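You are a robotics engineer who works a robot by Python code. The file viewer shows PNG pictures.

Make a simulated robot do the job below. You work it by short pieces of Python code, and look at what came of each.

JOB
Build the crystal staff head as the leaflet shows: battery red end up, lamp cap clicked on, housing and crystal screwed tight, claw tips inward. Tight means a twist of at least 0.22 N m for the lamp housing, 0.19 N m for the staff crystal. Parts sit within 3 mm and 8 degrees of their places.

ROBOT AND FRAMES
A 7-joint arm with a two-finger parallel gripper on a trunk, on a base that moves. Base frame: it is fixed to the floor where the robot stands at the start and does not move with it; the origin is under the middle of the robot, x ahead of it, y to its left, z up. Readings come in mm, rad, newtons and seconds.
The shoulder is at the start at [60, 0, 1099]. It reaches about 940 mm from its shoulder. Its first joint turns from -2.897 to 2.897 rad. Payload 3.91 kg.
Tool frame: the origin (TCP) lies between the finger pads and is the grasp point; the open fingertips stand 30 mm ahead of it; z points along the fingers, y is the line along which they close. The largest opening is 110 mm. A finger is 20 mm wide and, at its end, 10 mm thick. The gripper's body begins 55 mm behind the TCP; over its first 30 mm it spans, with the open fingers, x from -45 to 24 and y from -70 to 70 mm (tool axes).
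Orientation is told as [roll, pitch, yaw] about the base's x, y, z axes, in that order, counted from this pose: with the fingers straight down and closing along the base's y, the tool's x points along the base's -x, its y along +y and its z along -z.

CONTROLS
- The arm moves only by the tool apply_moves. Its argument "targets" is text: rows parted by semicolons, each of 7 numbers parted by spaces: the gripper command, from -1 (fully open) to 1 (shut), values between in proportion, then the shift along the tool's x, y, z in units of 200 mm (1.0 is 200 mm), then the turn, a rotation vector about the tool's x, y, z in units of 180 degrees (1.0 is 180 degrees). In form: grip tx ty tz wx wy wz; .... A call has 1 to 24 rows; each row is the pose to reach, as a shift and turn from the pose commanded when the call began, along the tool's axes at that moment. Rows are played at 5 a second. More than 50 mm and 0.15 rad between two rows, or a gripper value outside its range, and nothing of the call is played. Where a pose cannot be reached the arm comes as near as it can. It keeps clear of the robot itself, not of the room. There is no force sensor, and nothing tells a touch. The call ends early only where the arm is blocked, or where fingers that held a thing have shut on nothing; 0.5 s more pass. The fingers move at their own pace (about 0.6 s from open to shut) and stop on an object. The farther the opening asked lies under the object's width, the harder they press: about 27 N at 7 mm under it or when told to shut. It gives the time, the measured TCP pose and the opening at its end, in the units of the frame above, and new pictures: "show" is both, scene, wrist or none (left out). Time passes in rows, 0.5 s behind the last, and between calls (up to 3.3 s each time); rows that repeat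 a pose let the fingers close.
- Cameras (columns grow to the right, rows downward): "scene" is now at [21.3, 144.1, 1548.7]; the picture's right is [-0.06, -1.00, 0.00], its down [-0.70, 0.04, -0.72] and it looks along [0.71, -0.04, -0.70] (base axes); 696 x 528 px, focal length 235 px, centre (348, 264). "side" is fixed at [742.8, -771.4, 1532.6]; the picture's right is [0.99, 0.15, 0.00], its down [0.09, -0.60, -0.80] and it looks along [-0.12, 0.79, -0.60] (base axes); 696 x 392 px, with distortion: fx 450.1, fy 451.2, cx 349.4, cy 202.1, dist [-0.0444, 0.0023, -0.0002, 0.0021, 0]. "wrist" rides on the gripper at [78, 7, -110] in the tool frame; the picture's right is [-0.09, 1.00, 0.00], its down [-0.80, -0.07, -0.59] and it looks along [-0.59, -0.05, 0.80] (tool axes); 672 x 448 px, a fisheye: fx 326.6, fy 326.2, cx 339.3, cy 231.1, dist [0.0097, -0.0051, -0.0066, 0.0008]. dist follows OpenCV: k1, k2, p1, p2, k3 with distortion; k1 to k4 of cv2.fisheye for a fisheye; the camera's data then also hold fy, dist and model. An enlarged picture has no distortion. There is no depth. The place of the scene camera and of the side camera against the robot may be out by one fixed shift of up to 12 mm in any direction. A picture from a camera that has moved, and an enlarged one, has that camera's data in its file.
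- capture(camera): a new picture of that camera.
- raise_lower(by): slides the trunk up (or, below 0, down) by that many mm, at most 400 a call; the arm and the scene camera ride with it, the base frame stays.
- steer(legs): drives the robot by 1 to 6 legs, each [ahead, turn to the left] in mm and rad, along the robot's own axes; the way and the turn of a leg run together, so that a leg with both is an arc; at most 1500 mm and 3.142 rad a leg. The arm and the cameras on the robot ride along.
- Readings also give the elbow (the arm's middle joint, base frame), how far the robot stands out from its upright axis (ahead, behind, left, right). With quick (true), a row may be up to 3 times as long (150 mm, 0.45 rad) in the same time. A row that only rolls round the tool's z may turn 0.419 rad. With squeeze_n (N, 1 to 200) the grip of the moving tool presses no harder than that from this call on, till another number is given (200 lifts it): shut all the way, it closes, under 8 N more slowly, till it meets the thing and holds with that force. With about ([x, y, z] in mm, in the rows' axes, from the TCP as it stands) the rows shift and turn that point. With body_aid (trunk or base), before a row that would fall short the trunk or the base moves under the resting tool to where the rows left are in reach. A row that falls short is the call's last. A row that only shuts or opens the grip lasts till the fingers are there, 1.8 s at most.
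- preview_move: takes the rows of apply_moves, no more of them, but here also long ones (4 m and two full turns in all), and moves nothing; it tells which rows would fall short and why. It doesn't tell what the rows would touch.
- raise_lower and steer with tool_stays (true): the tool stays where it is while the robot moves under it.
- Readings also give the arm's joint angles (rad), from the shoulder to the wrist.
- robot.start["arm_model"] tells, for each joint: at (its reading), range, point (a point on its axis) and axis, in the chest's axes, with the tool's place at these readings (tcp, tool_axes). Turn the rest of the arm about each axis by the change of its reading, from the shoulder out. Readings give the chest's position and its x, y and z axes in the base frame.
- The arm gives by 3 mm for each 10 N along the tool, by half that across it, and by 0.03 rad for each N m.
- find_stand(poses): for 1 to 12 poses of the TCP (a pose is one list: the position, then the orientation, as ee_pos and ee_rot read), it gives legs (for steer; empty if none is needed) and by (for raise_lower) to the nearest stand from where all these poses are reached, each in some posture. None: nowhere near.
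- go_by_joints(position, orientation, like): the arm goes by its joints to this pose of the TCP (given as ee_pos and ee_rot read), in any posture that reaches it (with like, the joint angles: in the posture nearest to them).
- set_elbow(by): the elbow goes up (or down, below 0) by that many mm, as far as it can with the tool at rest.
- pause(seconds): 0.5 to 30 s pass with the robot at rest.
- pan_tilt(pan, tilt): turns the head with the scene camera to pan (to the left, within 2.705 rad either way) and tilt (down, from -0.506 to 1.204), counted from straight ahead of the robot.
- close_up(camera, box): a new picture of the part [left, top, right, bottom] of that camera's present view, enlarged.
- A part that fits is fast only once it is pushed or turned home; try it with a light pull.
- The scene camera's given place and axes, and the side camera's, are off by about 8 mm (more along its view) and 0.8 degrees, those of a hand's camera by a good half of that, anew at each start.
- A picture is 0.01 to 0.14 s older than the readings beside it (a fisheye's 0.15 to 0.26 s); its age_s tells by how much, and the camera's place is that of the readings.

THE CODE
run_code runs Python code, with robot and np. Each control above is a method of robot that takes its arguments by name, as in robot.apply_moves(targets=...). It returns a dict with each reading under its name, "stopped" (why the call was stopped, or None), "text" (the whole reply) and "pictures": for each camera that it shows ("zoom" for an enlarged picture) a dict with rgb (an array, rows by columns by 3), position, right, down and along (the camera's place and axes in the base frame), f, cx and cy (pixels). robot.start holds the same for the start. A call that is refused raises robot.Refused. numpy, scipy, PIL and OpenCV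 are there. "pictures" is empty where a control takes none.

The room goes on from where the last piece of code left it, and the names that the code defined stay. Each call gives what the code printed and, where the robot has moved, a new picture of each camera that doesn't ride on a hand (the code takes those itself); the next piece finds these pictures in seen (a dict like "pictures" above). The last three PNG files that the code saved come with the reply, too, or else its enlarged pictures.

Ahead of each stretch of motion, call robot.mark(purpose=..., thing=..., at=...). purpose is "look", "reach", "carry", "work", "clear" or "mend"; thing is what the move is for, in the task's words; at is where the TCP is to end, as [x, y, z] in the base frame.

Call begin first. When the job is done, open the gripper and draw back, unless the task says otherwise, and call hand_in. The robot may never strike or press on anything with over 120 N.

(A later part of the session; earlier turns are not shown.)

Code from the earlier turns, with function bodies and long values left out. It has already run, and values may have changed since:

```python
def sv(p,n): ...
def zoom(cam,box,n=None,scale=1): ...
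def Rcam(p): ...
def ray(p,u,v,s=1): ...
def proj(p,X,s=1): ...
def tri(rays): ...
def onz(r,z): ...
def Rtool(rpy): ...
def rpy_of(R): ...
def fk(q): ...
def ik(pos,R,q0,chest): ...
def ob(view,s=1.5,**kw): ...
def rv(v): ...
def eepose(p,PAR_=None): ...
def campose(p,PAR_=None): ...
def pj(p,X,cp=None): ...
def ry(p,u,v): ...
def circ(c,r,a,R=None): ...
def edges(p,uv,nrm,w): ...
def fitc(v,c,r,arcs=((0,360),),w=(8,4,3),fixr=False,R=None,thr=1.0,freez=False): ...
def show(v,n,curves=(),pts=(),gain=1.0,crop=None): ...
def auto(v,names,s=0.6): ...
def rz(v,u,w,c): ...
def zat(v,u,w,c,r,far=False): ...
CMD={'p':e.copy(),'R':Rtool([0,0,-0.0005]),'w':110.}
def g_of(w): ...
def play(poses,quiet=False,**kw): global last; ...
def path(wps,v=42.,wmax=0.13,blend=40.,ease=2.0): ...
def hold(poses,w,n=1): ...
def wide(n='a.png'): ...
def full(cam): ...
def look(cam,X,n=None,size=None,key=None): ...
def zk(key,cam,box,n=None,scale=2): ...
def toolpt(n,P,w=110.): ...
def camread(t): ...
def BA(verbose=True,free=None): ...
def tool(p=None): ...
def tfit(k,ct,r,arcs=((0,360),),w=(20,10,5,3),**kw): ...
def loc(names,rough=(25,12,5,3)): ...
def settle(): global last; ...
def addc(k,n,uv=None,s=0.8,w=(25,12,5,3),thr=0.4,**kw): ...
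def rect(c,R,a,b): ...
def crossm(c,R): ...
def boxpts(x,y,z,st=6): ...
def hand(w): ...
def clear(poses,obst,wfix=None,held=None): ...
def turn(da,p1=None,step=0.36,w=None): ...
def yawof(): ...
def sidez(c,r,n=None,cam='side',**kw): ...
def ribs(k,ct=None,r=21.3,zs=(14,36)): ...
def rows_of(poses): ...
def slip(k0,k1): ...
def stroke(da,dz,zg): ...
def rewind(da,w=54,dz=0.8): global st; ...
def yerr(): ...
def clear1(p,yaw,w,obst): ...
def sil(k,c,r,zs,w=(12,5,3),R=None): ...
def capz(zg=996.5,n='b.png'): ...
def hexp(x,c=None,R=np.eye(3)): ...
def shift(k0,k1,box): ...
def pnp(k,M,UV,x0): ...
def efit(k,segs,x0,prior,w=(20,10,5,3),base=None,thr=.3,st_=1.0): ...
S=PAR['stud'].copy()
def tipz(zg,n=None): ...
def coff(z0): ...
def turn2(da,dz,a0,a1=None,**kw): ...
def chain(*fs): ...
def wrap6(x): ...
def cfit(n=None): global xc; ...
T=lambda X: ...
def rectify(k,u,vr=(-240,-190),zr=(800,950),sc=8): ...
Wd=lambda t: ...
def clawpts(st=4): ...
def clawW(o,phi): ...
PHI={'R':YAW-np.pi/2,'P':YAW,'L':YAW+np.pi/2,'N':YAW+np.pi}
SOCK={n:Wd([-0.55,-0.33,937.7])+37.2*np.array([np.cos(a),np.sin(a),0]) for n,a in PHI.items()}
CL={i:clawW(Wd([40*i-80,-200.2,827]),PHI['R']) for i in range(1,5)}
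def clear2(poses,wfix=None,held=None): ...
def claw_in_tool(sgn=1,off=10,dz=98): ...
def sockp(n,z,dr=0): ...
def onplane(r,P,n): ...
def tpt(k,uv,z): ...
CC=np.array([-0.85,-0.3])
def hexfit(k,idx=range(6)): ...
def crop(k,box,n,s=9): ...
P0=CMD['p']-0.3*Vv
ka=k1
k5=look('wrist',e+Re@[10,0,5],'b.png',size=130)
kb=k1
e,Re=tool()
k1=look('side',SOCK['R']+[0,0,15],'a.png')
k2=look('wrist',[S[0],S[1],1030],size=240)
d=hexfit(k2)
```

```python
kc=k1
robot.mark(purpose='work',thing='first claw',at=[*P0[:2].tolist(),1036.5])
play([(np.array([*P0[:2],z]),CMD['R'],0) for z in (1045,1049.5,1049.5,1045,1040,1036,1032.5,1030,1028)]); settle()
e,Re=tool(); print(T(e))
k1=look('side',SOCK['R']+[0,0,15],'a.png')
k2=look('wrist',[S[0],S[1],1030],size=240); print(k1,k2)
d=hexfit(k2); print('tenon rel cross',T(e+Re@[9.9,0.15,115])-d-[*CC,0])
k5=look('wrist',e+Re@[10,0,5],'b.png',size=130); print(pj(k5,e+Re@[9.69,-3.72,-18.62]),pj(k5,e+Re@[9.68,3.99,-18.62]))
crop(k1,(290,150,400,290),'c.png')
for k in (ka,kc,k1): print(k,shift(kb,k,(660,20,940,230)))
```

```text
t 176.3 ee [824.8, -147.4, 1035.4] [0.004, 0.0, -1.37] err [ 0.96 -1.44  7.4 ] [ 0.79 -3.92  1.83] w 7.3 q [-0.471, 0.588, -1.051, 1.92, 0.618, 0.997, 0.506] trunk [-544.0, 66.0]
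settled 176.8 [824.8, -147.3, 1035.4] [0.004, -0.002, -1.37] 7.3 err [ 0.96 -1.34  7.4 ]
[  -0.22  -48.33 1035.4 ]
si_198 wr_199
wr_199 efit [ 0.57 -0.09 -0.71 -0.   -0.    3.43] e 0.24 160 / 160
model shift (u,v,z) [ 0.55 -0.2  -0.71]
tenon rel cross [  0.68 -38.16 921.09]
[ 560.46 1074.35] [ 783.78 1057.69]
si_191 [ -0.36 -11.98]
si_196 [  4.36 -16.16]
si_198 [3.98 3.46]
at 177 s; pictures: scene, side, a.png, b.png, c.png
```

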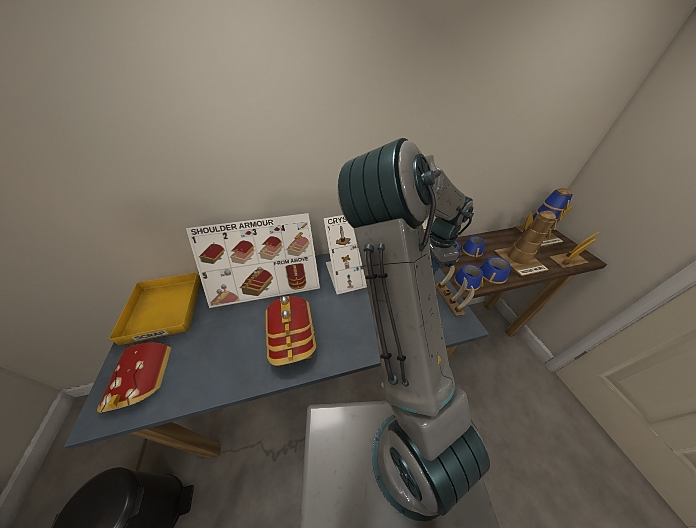

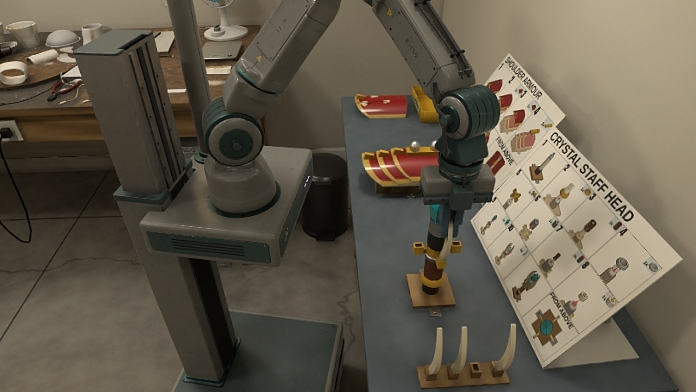

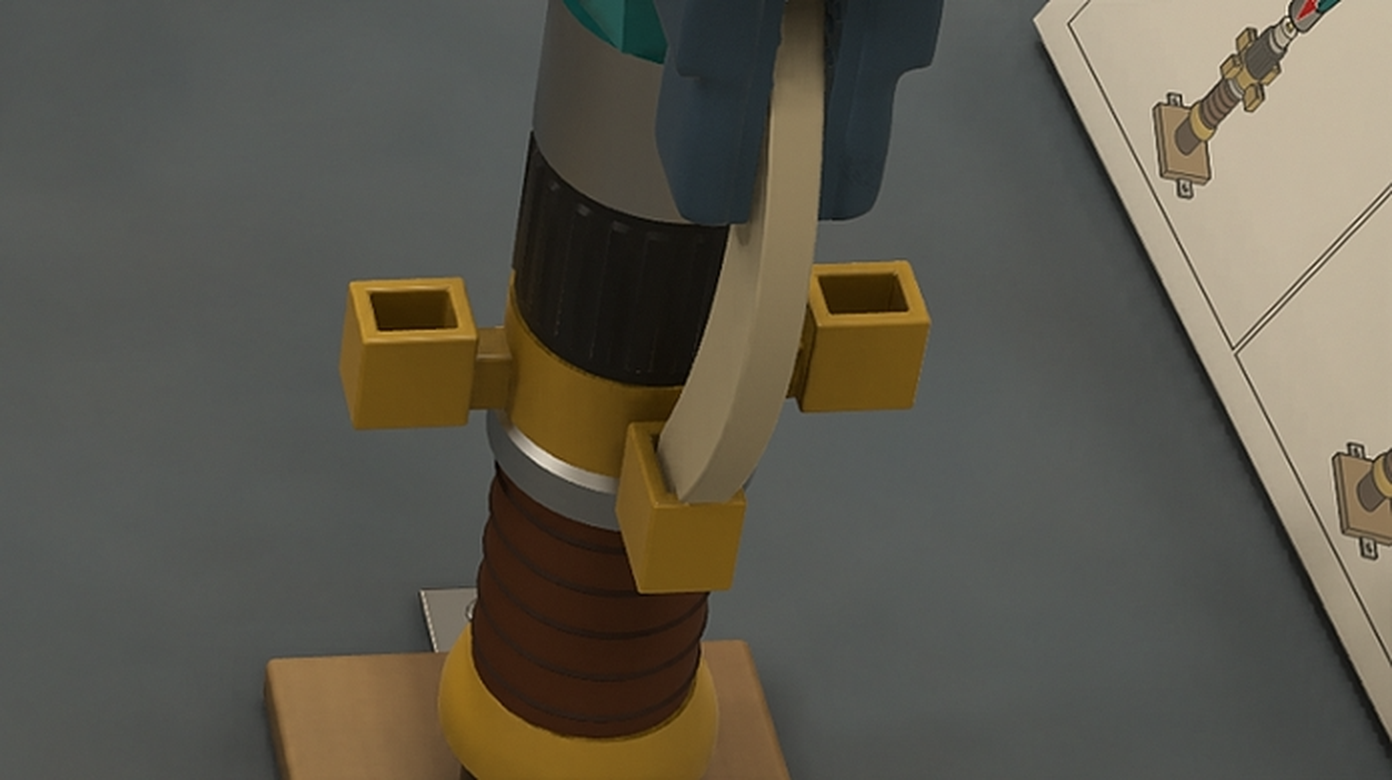

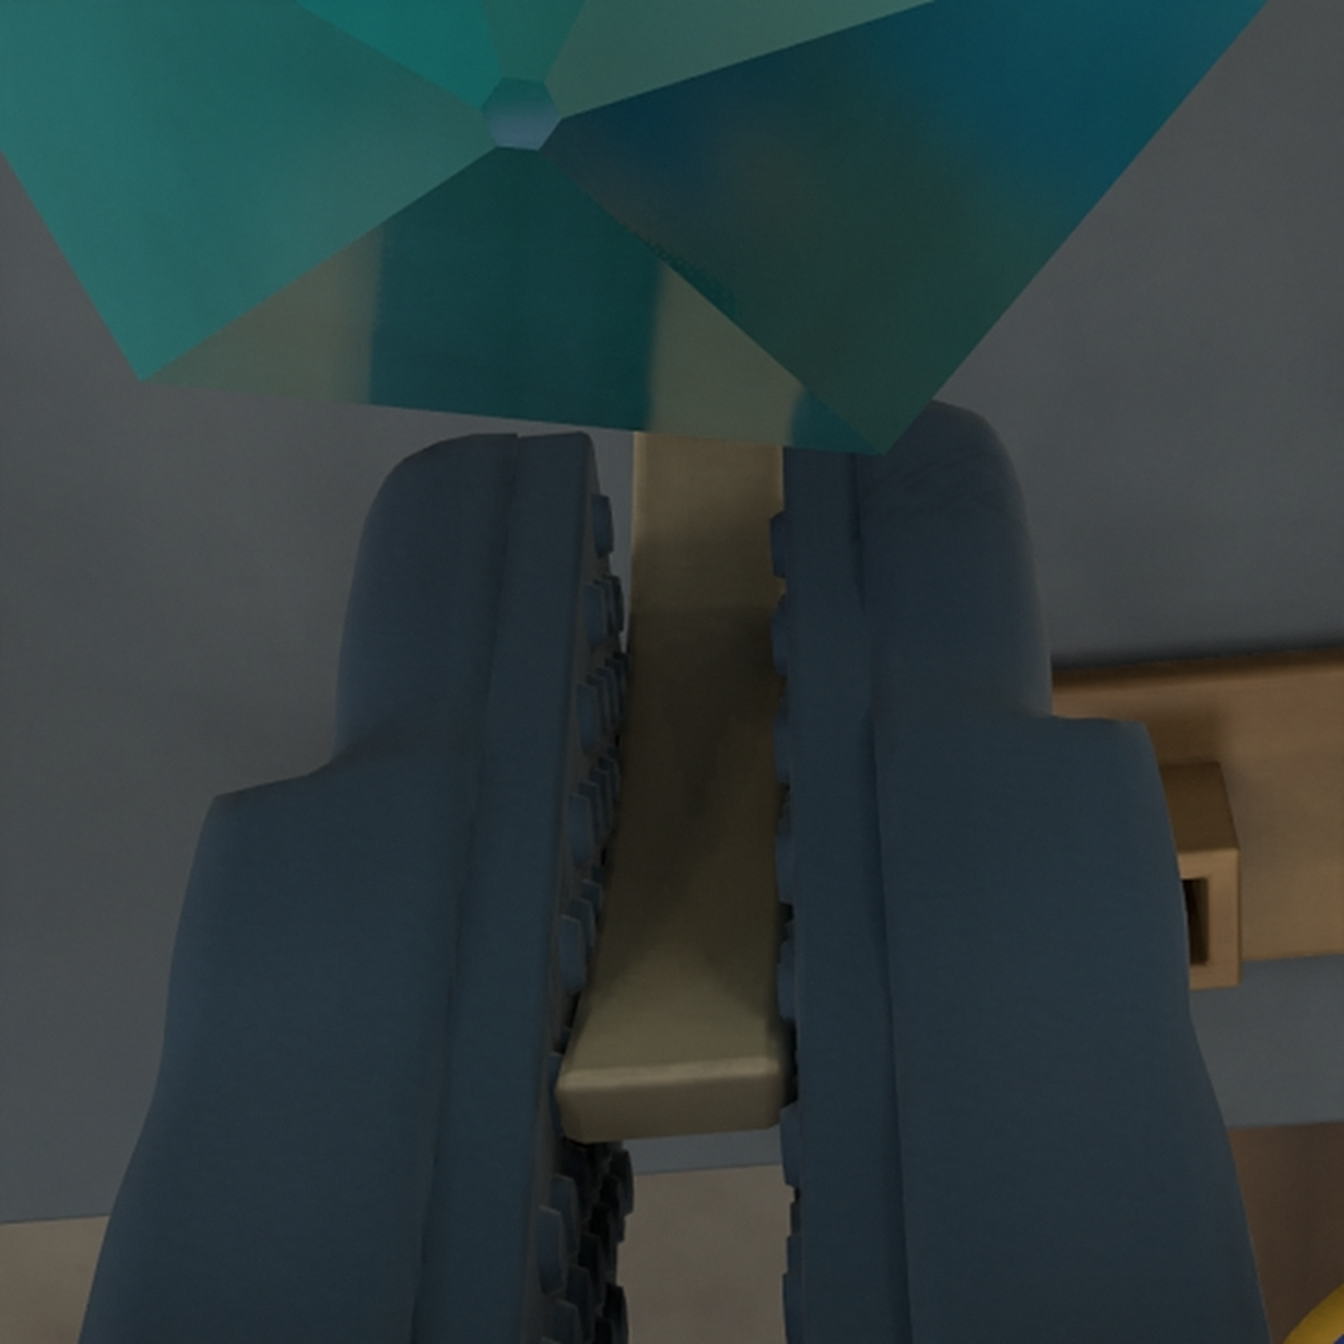

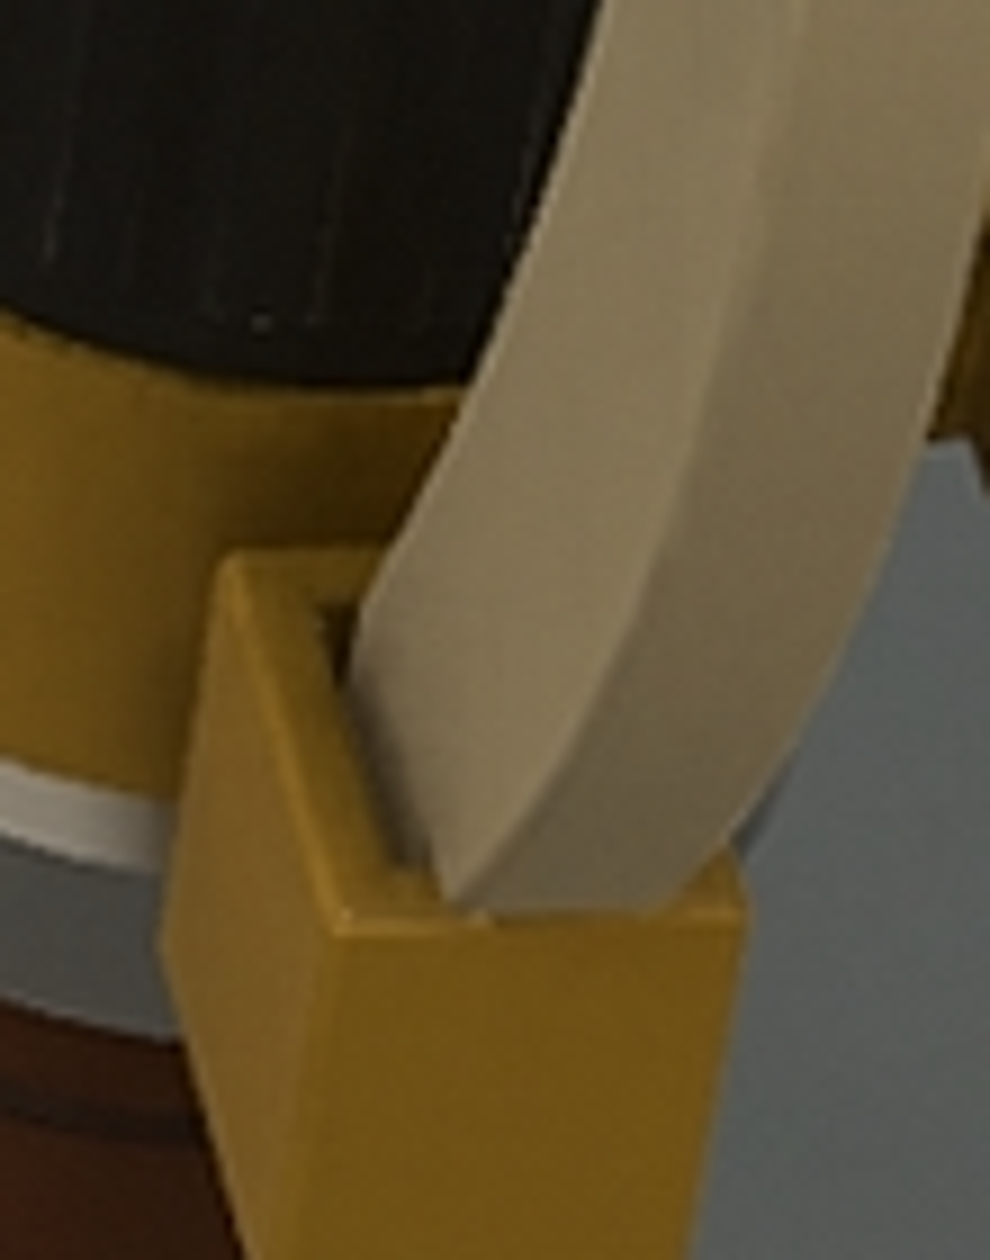

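```python
kd=k1
play([(np.array([*P0[:2],z]),CMD['R'],0) for z in (1033,1036,1037.5)]); settle()
e,Re=tool(); print(T(e))
k1=look('side',SOCK['R']+[0,0,15])
k2=look('wrist',[S[0],S[1],1030],size=240); print(k1,k2)
d=hexfit(k2); print('tenon rel cross',T(e+Re@[9.9,0.15,115])-d-[*CC,0])
crop(k1,(290,150,400,290),'c.png')
print(shift(kd,k1,(660,20,940,230)))
```

```text
t 177.6 ee [823.8, -145.4, 1037.1] [0.001, -0.002, -1.37] err [-0.04  0.56 -0.4 ] [-1.76 -1.38  1.83] w 7.3 q [-0.483, 0.583, -1.058, 1.925, 0.607, 0.993, 0.515] trunk [-544.0, 66.0]
settled 178.1 [823.8, -145.3, 1037.1] [-0.001, -0.002, -1.37] 7.3 err [-0.04  0.66 -0.4 ]
[  -0.8   -46.18 1037.1 ]
si_201 wr_202
wr_202 efit [-0.    1.24  0.97 -0.   -0.    2.06] e 0.26 160 / 160
model shift (u,v,z) [0.24 1.21 0.97]
tenon rel cross [ -0.18 -37.42 921.11]
[-2.05 -3.62]
at 178 s; pictures: scene, side, c.png
```

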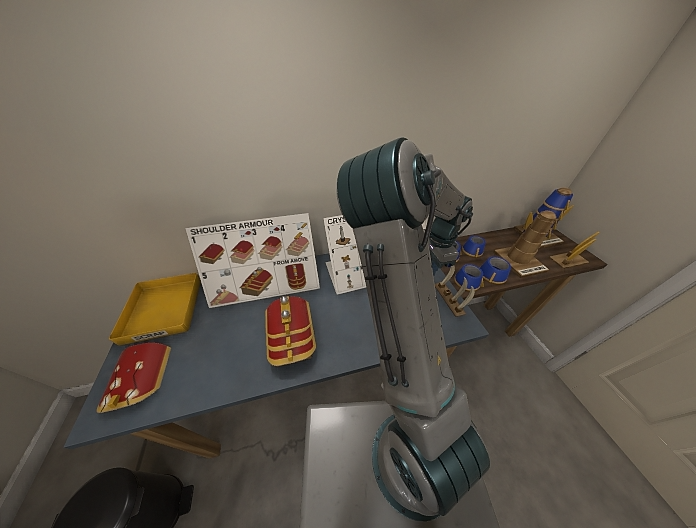

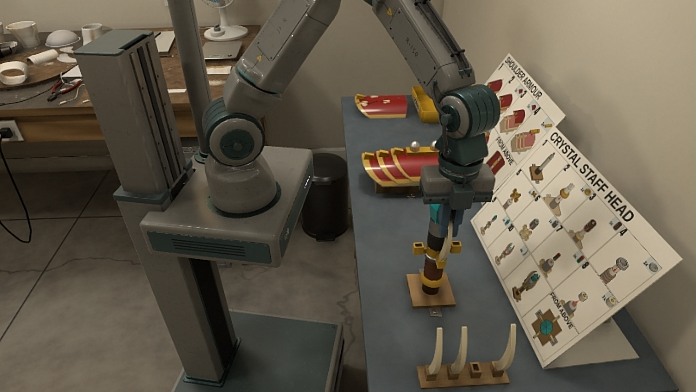

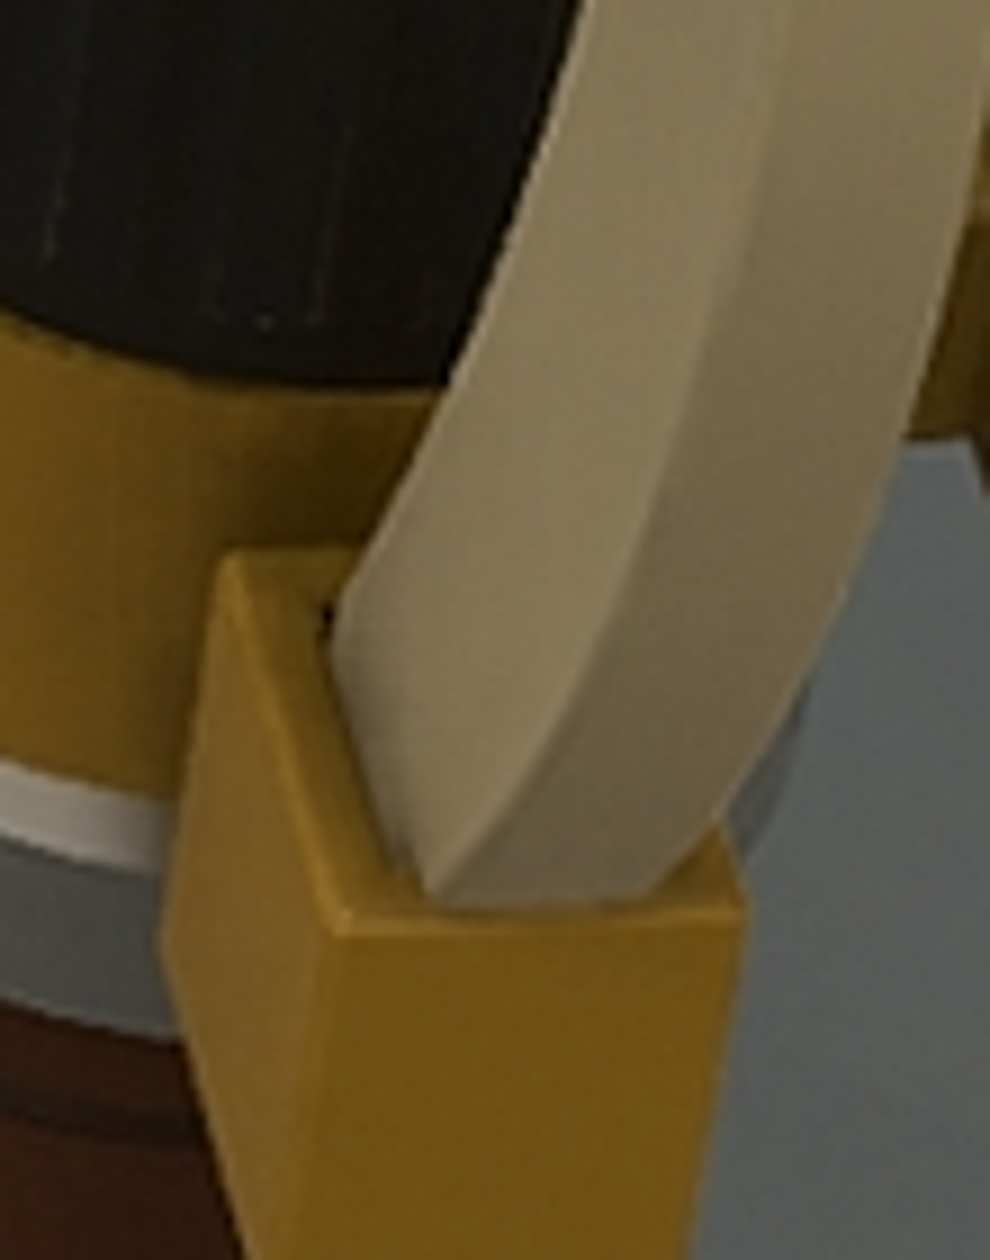

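```python
ke=k1
robot.mark(purpose='clear',thing='first claw',at=[*P0[:2].tolist(),1037])
play(hold([],22)); settle()
e,Re=tool(); print(T(e))
k1=look('side',SOCK['R']+[0,0,15],'a.png')
k2=look('wrist',[S[0],S[1],1030],size=240); print(k1,k2)
d=hexfit(k2); print('TCP',T(e)-d)
k5=look('wrist',e+Re@[10,0,5],'b.png',size=130); print(pj(k5,e+Re@[9.69,-3.72,-18.62]),pj(k5,e+Re@[9.68,3.99,-18.62]))
crop(k1,(290,150,400,290),'c.png')
```

```text
t 178.7 ee [823.8, -145.2, 1037.1] [-0.001, -0.004, -1.37] err [-0.04  0.76 -0.4 ] [-4.12  0.19  1.83] w 22.3 q [-0.485, 0.585, -1.058, 1.925, 0.607, 0.991, 0.515] trunk [-544.0, 66.0]
settled 179.2 [823.9, -145.2, 1037.1] [-0.001, -0.002, -1.37] 22.3 err [ 0.06  0.76 -0.4 ]
[  -0.69  -46.1  1037.1 ]
si_203 wr_204
wr_204 efit [ 0.01  1.22  0.91  0.   -0.    2.15] e 0.23 160 / 160
model shift (u,v,z) [0.25 1.2  0.91]
TCP [  -0.94  -47.3  1036.19]
[ 560.46 1074.35] [ 783.78 1057.69]
at 179 s; pictures: scene, side, a.png, b.png, c.png
```

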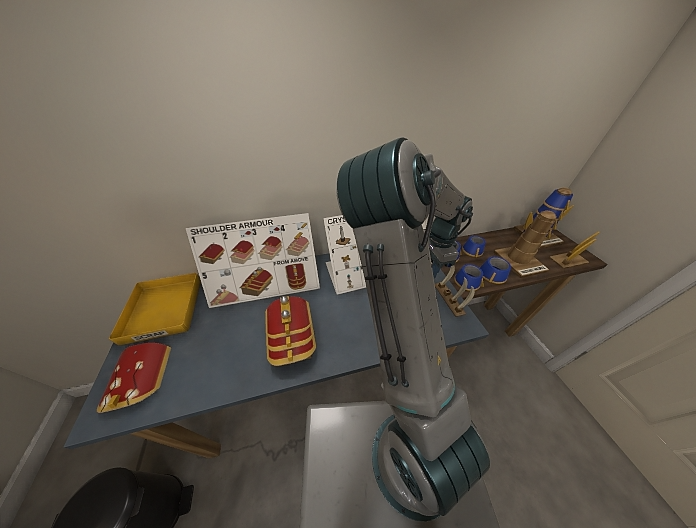

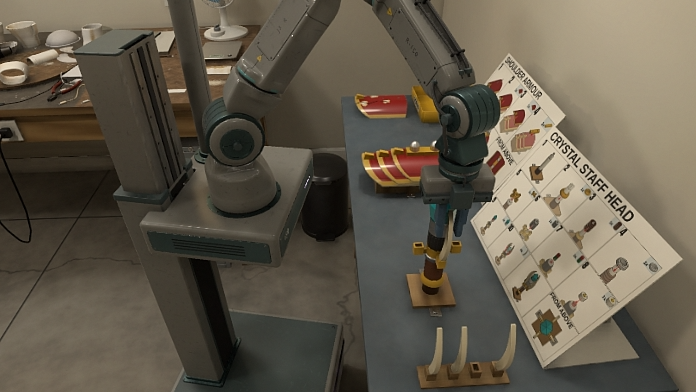

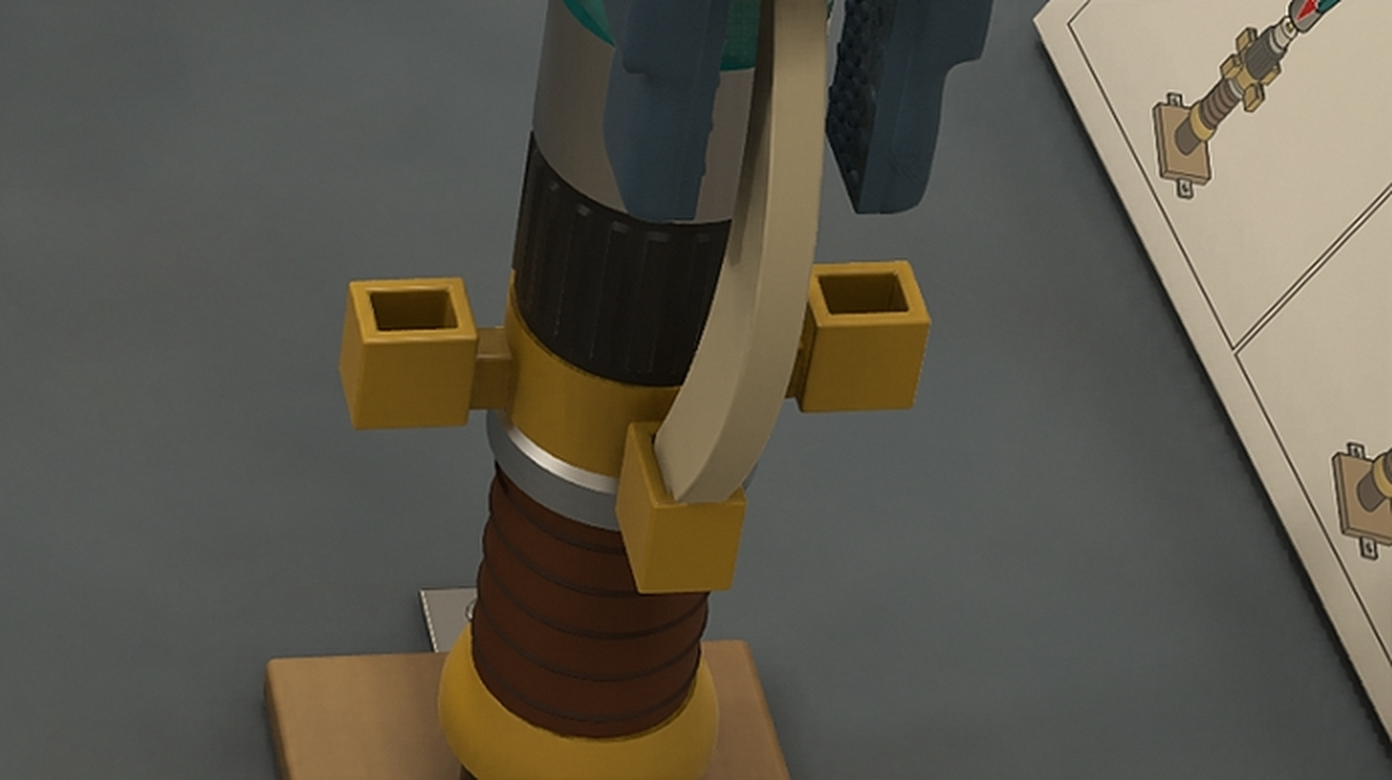

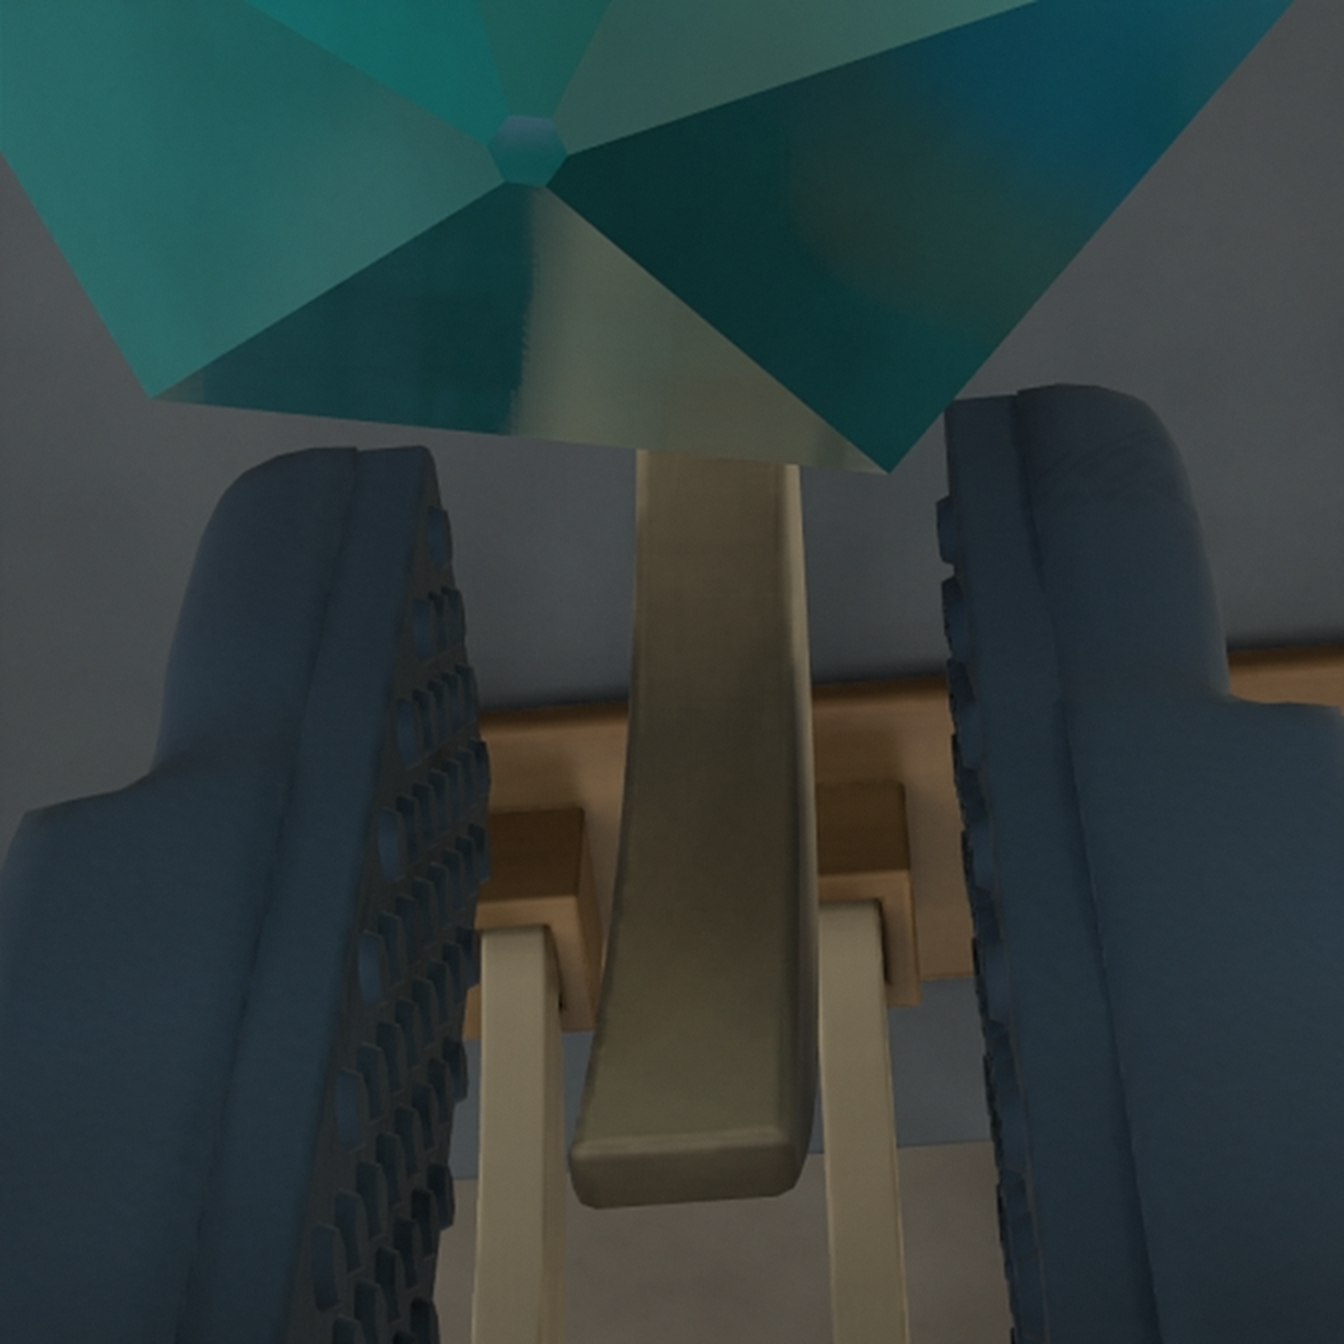

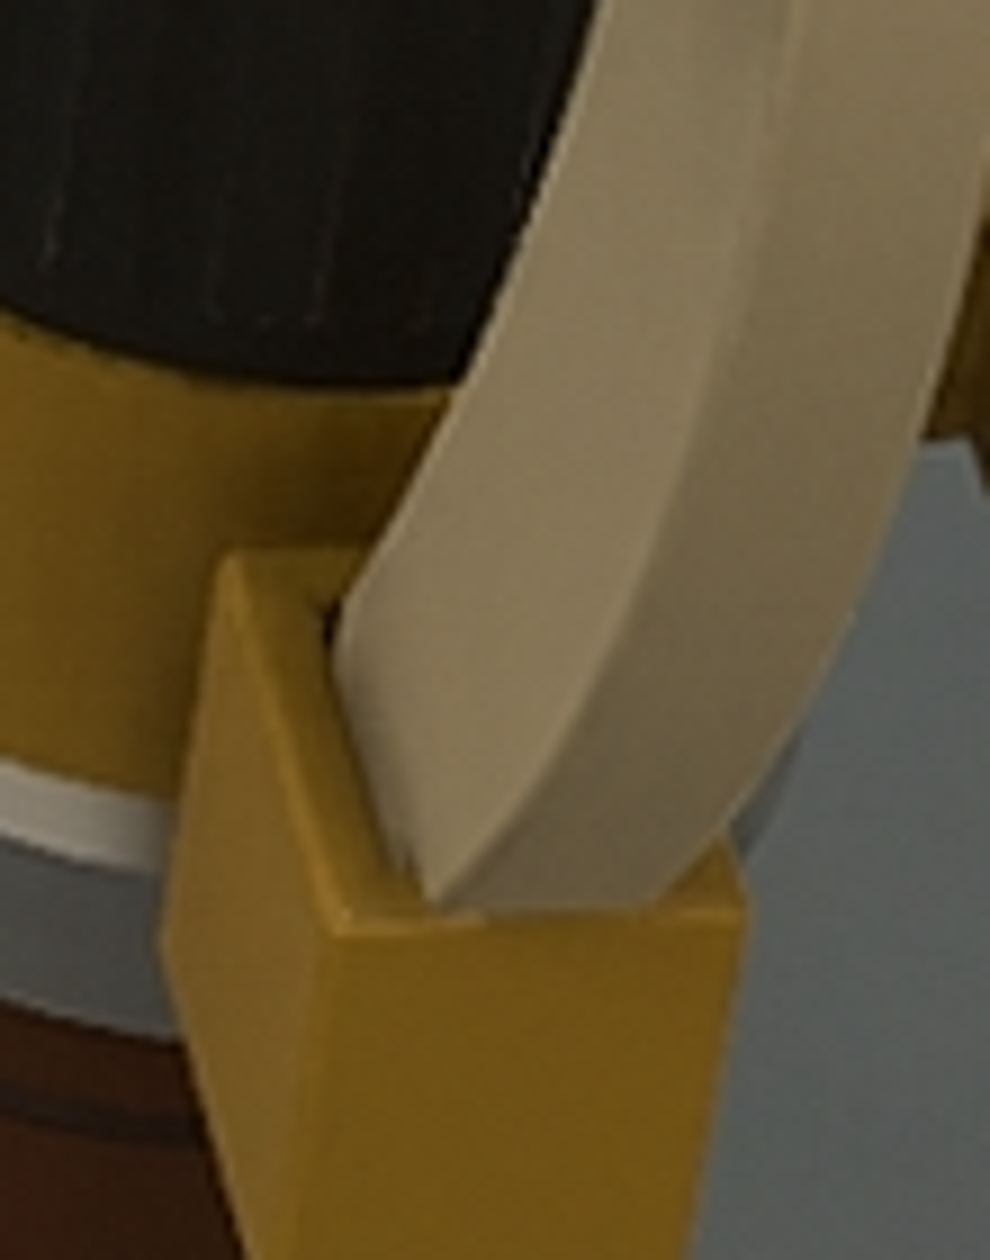

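```python
print(tpt(k5,(572,1152),-18.62),tpt(k5,(795,1137),-18.62))
CL['R']=clawW(SOCK['R'],PHI['R'])
G=Wd([80.3,-210.0,925])
ps=path([(Wd([-0.9,-100,1040]),None,None),(Wd([80.3,-198,1002]),None,None),(Wd([80.3,-210,965]),None,None),(G,None,None)],v=34,blend=22,ease=3)
for p,R,w in ps: print(T(p))
clear2(ps)
print(robot.preview_move(targets=rows_of(ps))['text'])
```

```text
[  6.22  -3.76 -18.62] [  6.15   4.08 -18.62]
[  -0.9   -55.14 1037.89]
[  -0.9   -73.83 1038.77]
[   3.89 -102.21 1037.59]
[  21.23 -126.7  1029.65]
[  40.29 -149.72 1020.72]
[  59.36 -172.73 1011.8 ]
[  76.69 -195.04  999.39]
[  80.3  -207.16  971.59]
[  80.3  -209.98  945.79]
[  80.3 -210.   930.2]
[  80.3 -210.   925. ]
11 rows; clearances {'cross': 69.9, 'crys': 13.8, 'tip': 26.8, 'leaflet': 98.3}
  claws {1: 71.0, 2: 43.6, 4: 6.7, 'R': 6.7}
every row is in reach
at 179 s; pictures: scene, side
```

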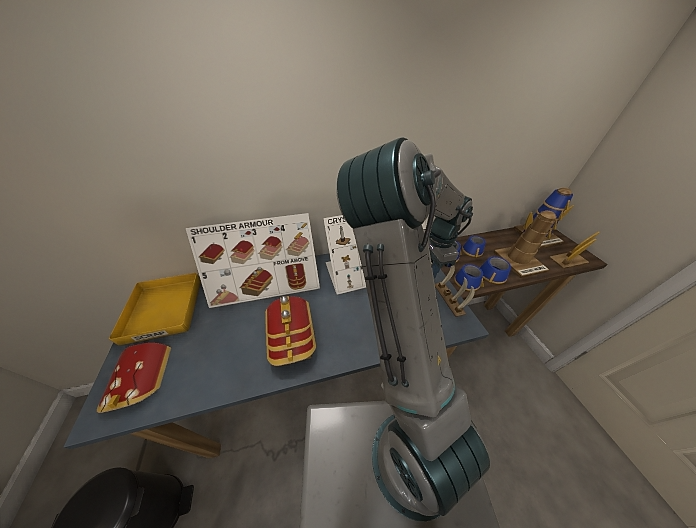

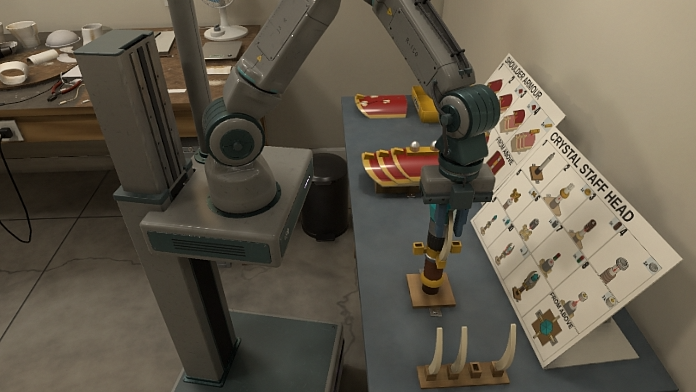

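```python
ps=path([(Wd([-0.9,-100,1040]),None,None),(Wd([80.3,-198,1012]),None,None),(Wd([80.3,-210,968]),None,None),(G,None,None)],v=34,blend=22,ease=3)
b=clear2(ps); assert min(b.values())>6
robot.mark(purpose='reach',thing='second claw',at=G.tolist())
play(ps)
e,Re=tool(); print(T(e))
k1=look('side',Wd([0,-45,1000]),'a.png',size=160)
k3=look('side',Wd([70,-205,880]),'b.png',size=130)
k2=look('wrist',Wd([80,-205,890]),'c.png',size=220); print(k1,k3,k2)
```

```text
11 rows; clearances {'cross': 69.9, 'crys': 13.9, 'tip': 26.9, 'leaflet': 98.3}
  claws {1: 71.0, 2: 43.6, 4: 6.7, 'R': 6.7}
t 181.8 ee [935.0, -291.7, 925.1] [-0.001, -0.002, -1.37] err [-0.69 -1.84  0.1 ] [-2.16  0.58  1.83] w 22.3 q [0.03, 1.047, -0.829, 1.344, 0.799, 1.093, 0.4] trunk [-544.0, 66.0]
[  79.26 -211.67  925.1 ]
si_206 si_207 wr_208
at 182 s; pictures: scene, side, a.png, b.png, c.png
```

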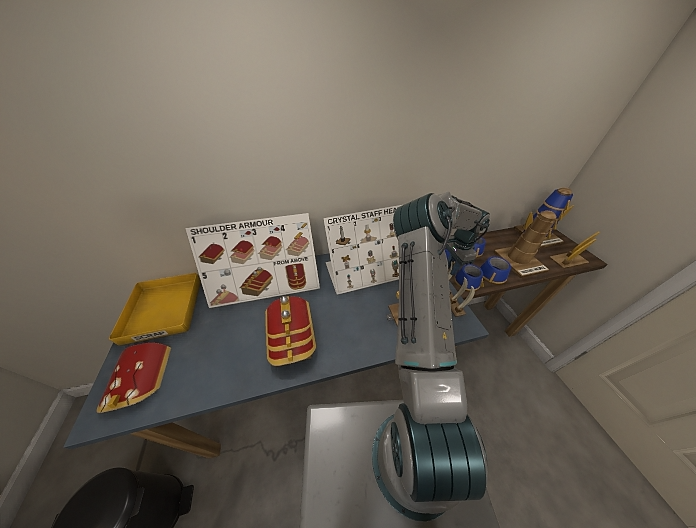

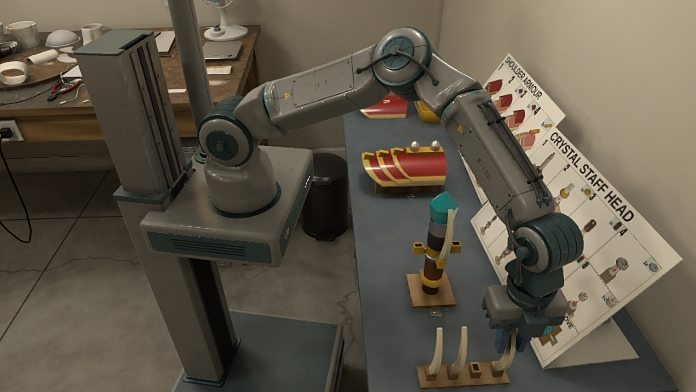

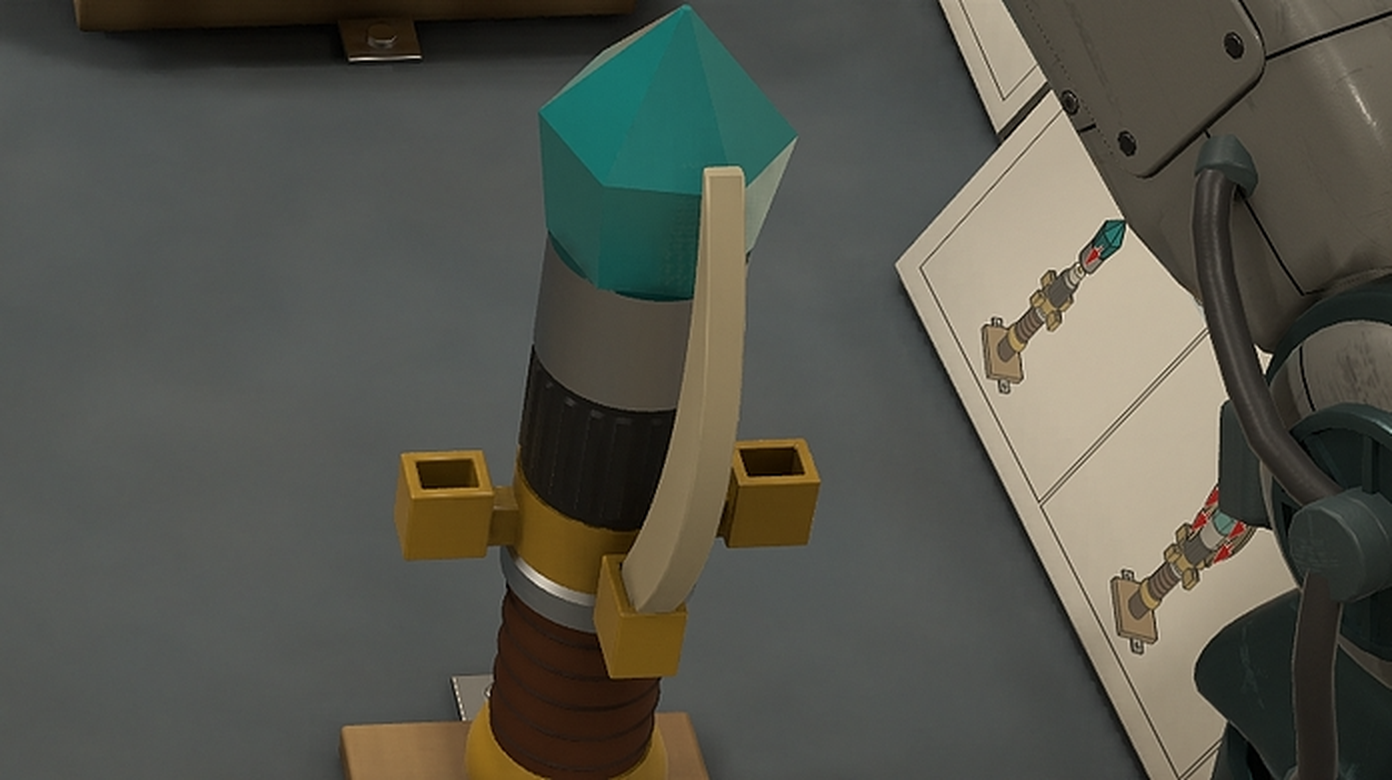

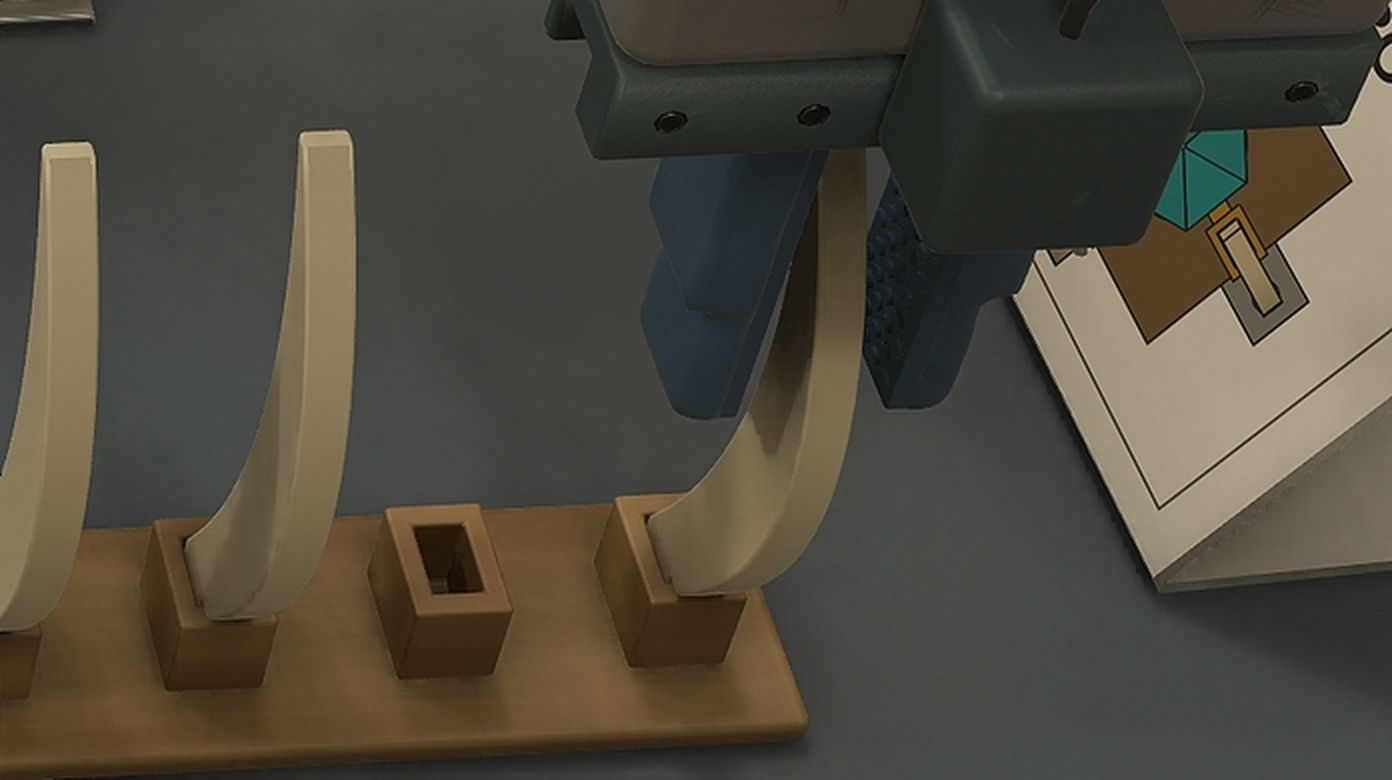

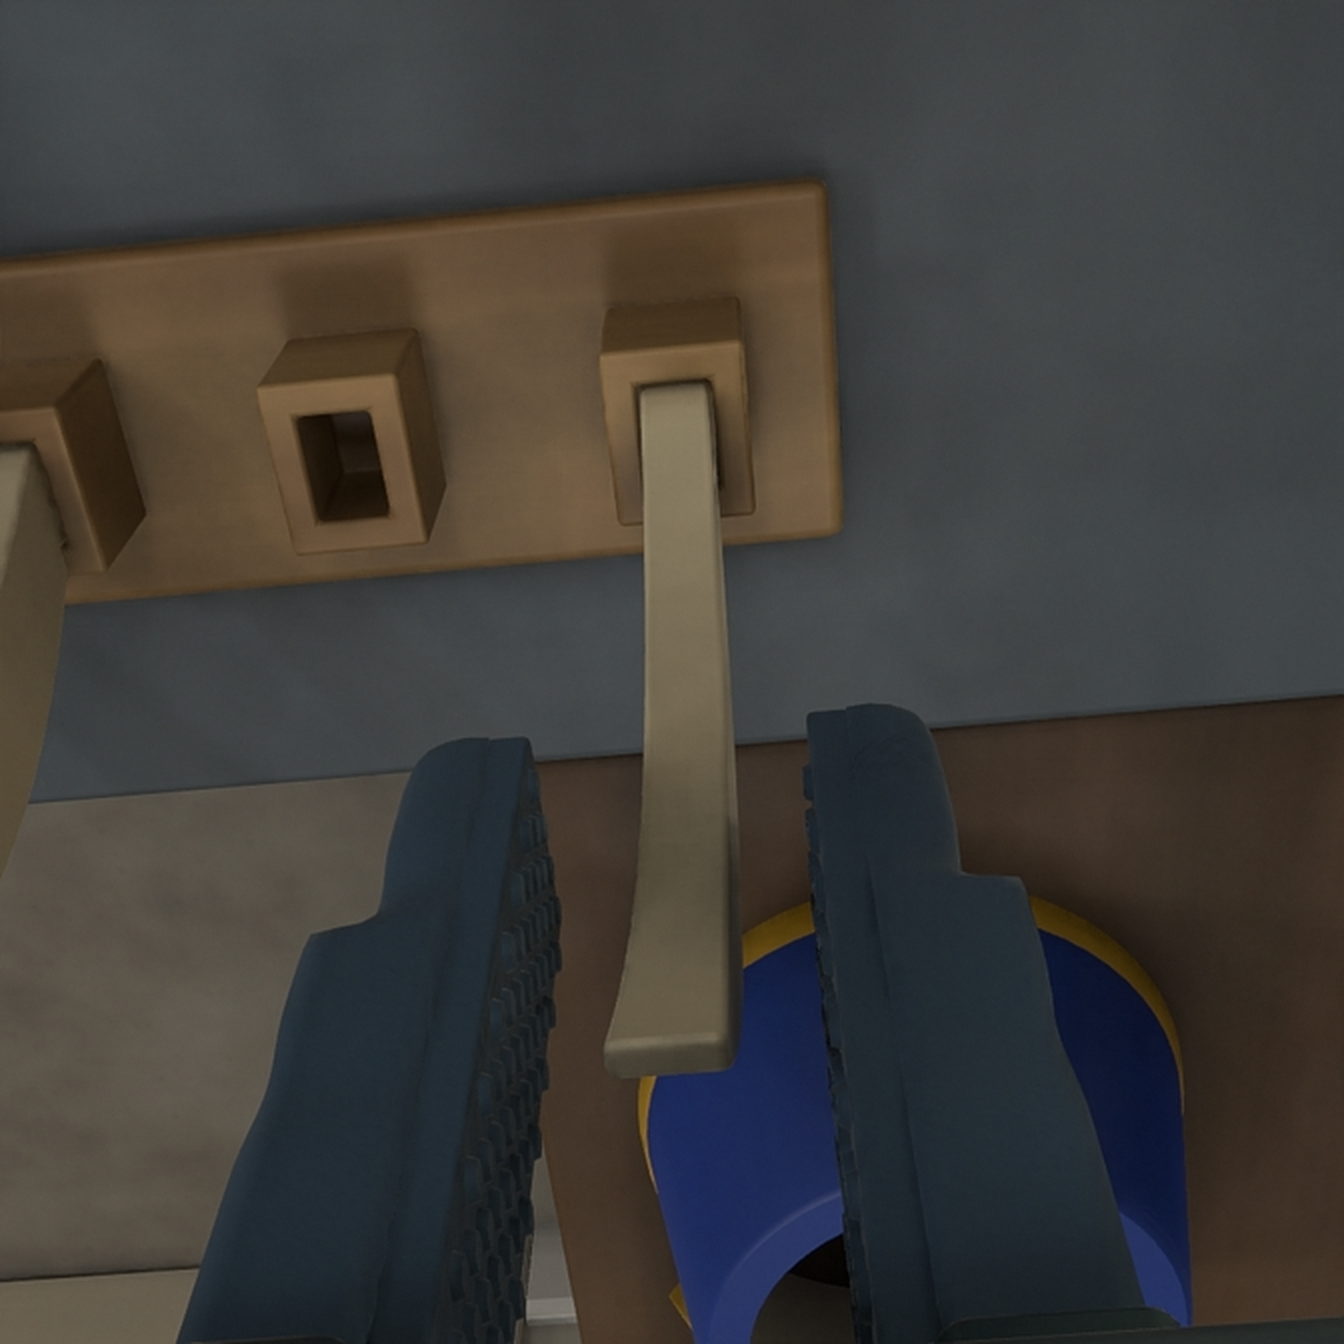

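```python
kR1=k1
print('R tip (side)',T(onz(ry(k1,723,172),1054.8)))
y=(tpt(k2,(604,1050),-18.6)+tpt(k2,(727,1041),-18.6))/2; print('tip in tool',y)
print('hole',[T(onz(ry(k2,*uv),825))[:2].round(2).tolist() for uv in [(295,415),(371,409),(389,517),(316,522)]])
assert abs(y[1])<1.3
play(hold([],0))
k2=look('wrist',Wd([80,-205,890]),'c.png',size=220); kg2=k2; print(k2)
e,Re=tool()
print([pj(k2,e+Re@x).round().tolist() for x in [[9.69,-3.72,-18.62],[9.68,3.99,-18.62],[16.17,-3.71,98.37],[16.02,4.01,98.36]]])
```

```text
R tip (side) [  -0.4   -40.64 1054.8 ]
tip in tool [ 11.68   0.75 -18.6 ]
hole [[35.54, -193.72], [44.49, -193.84], [44.04, -206.71], [35.13, -206.51]]
t 182.4 ee [934.9, -291.8, 925.2] [-0.001, -0.002, -1.37] err [-0.79 -1.94  0.2 ] [-2.16  0.58  1.83] w 7.3 q [0.03, 1.047, -0.827, 1.344, 0.799, 1.091, 0.4] trunk [-544.0, 66.0]
wr_209
[[600.0, 1082.0], [720.0, 1073.0], [637.0, 412.0], [704.0, 407.0]]
at 182 s; pictures: scene, side, c.png
```

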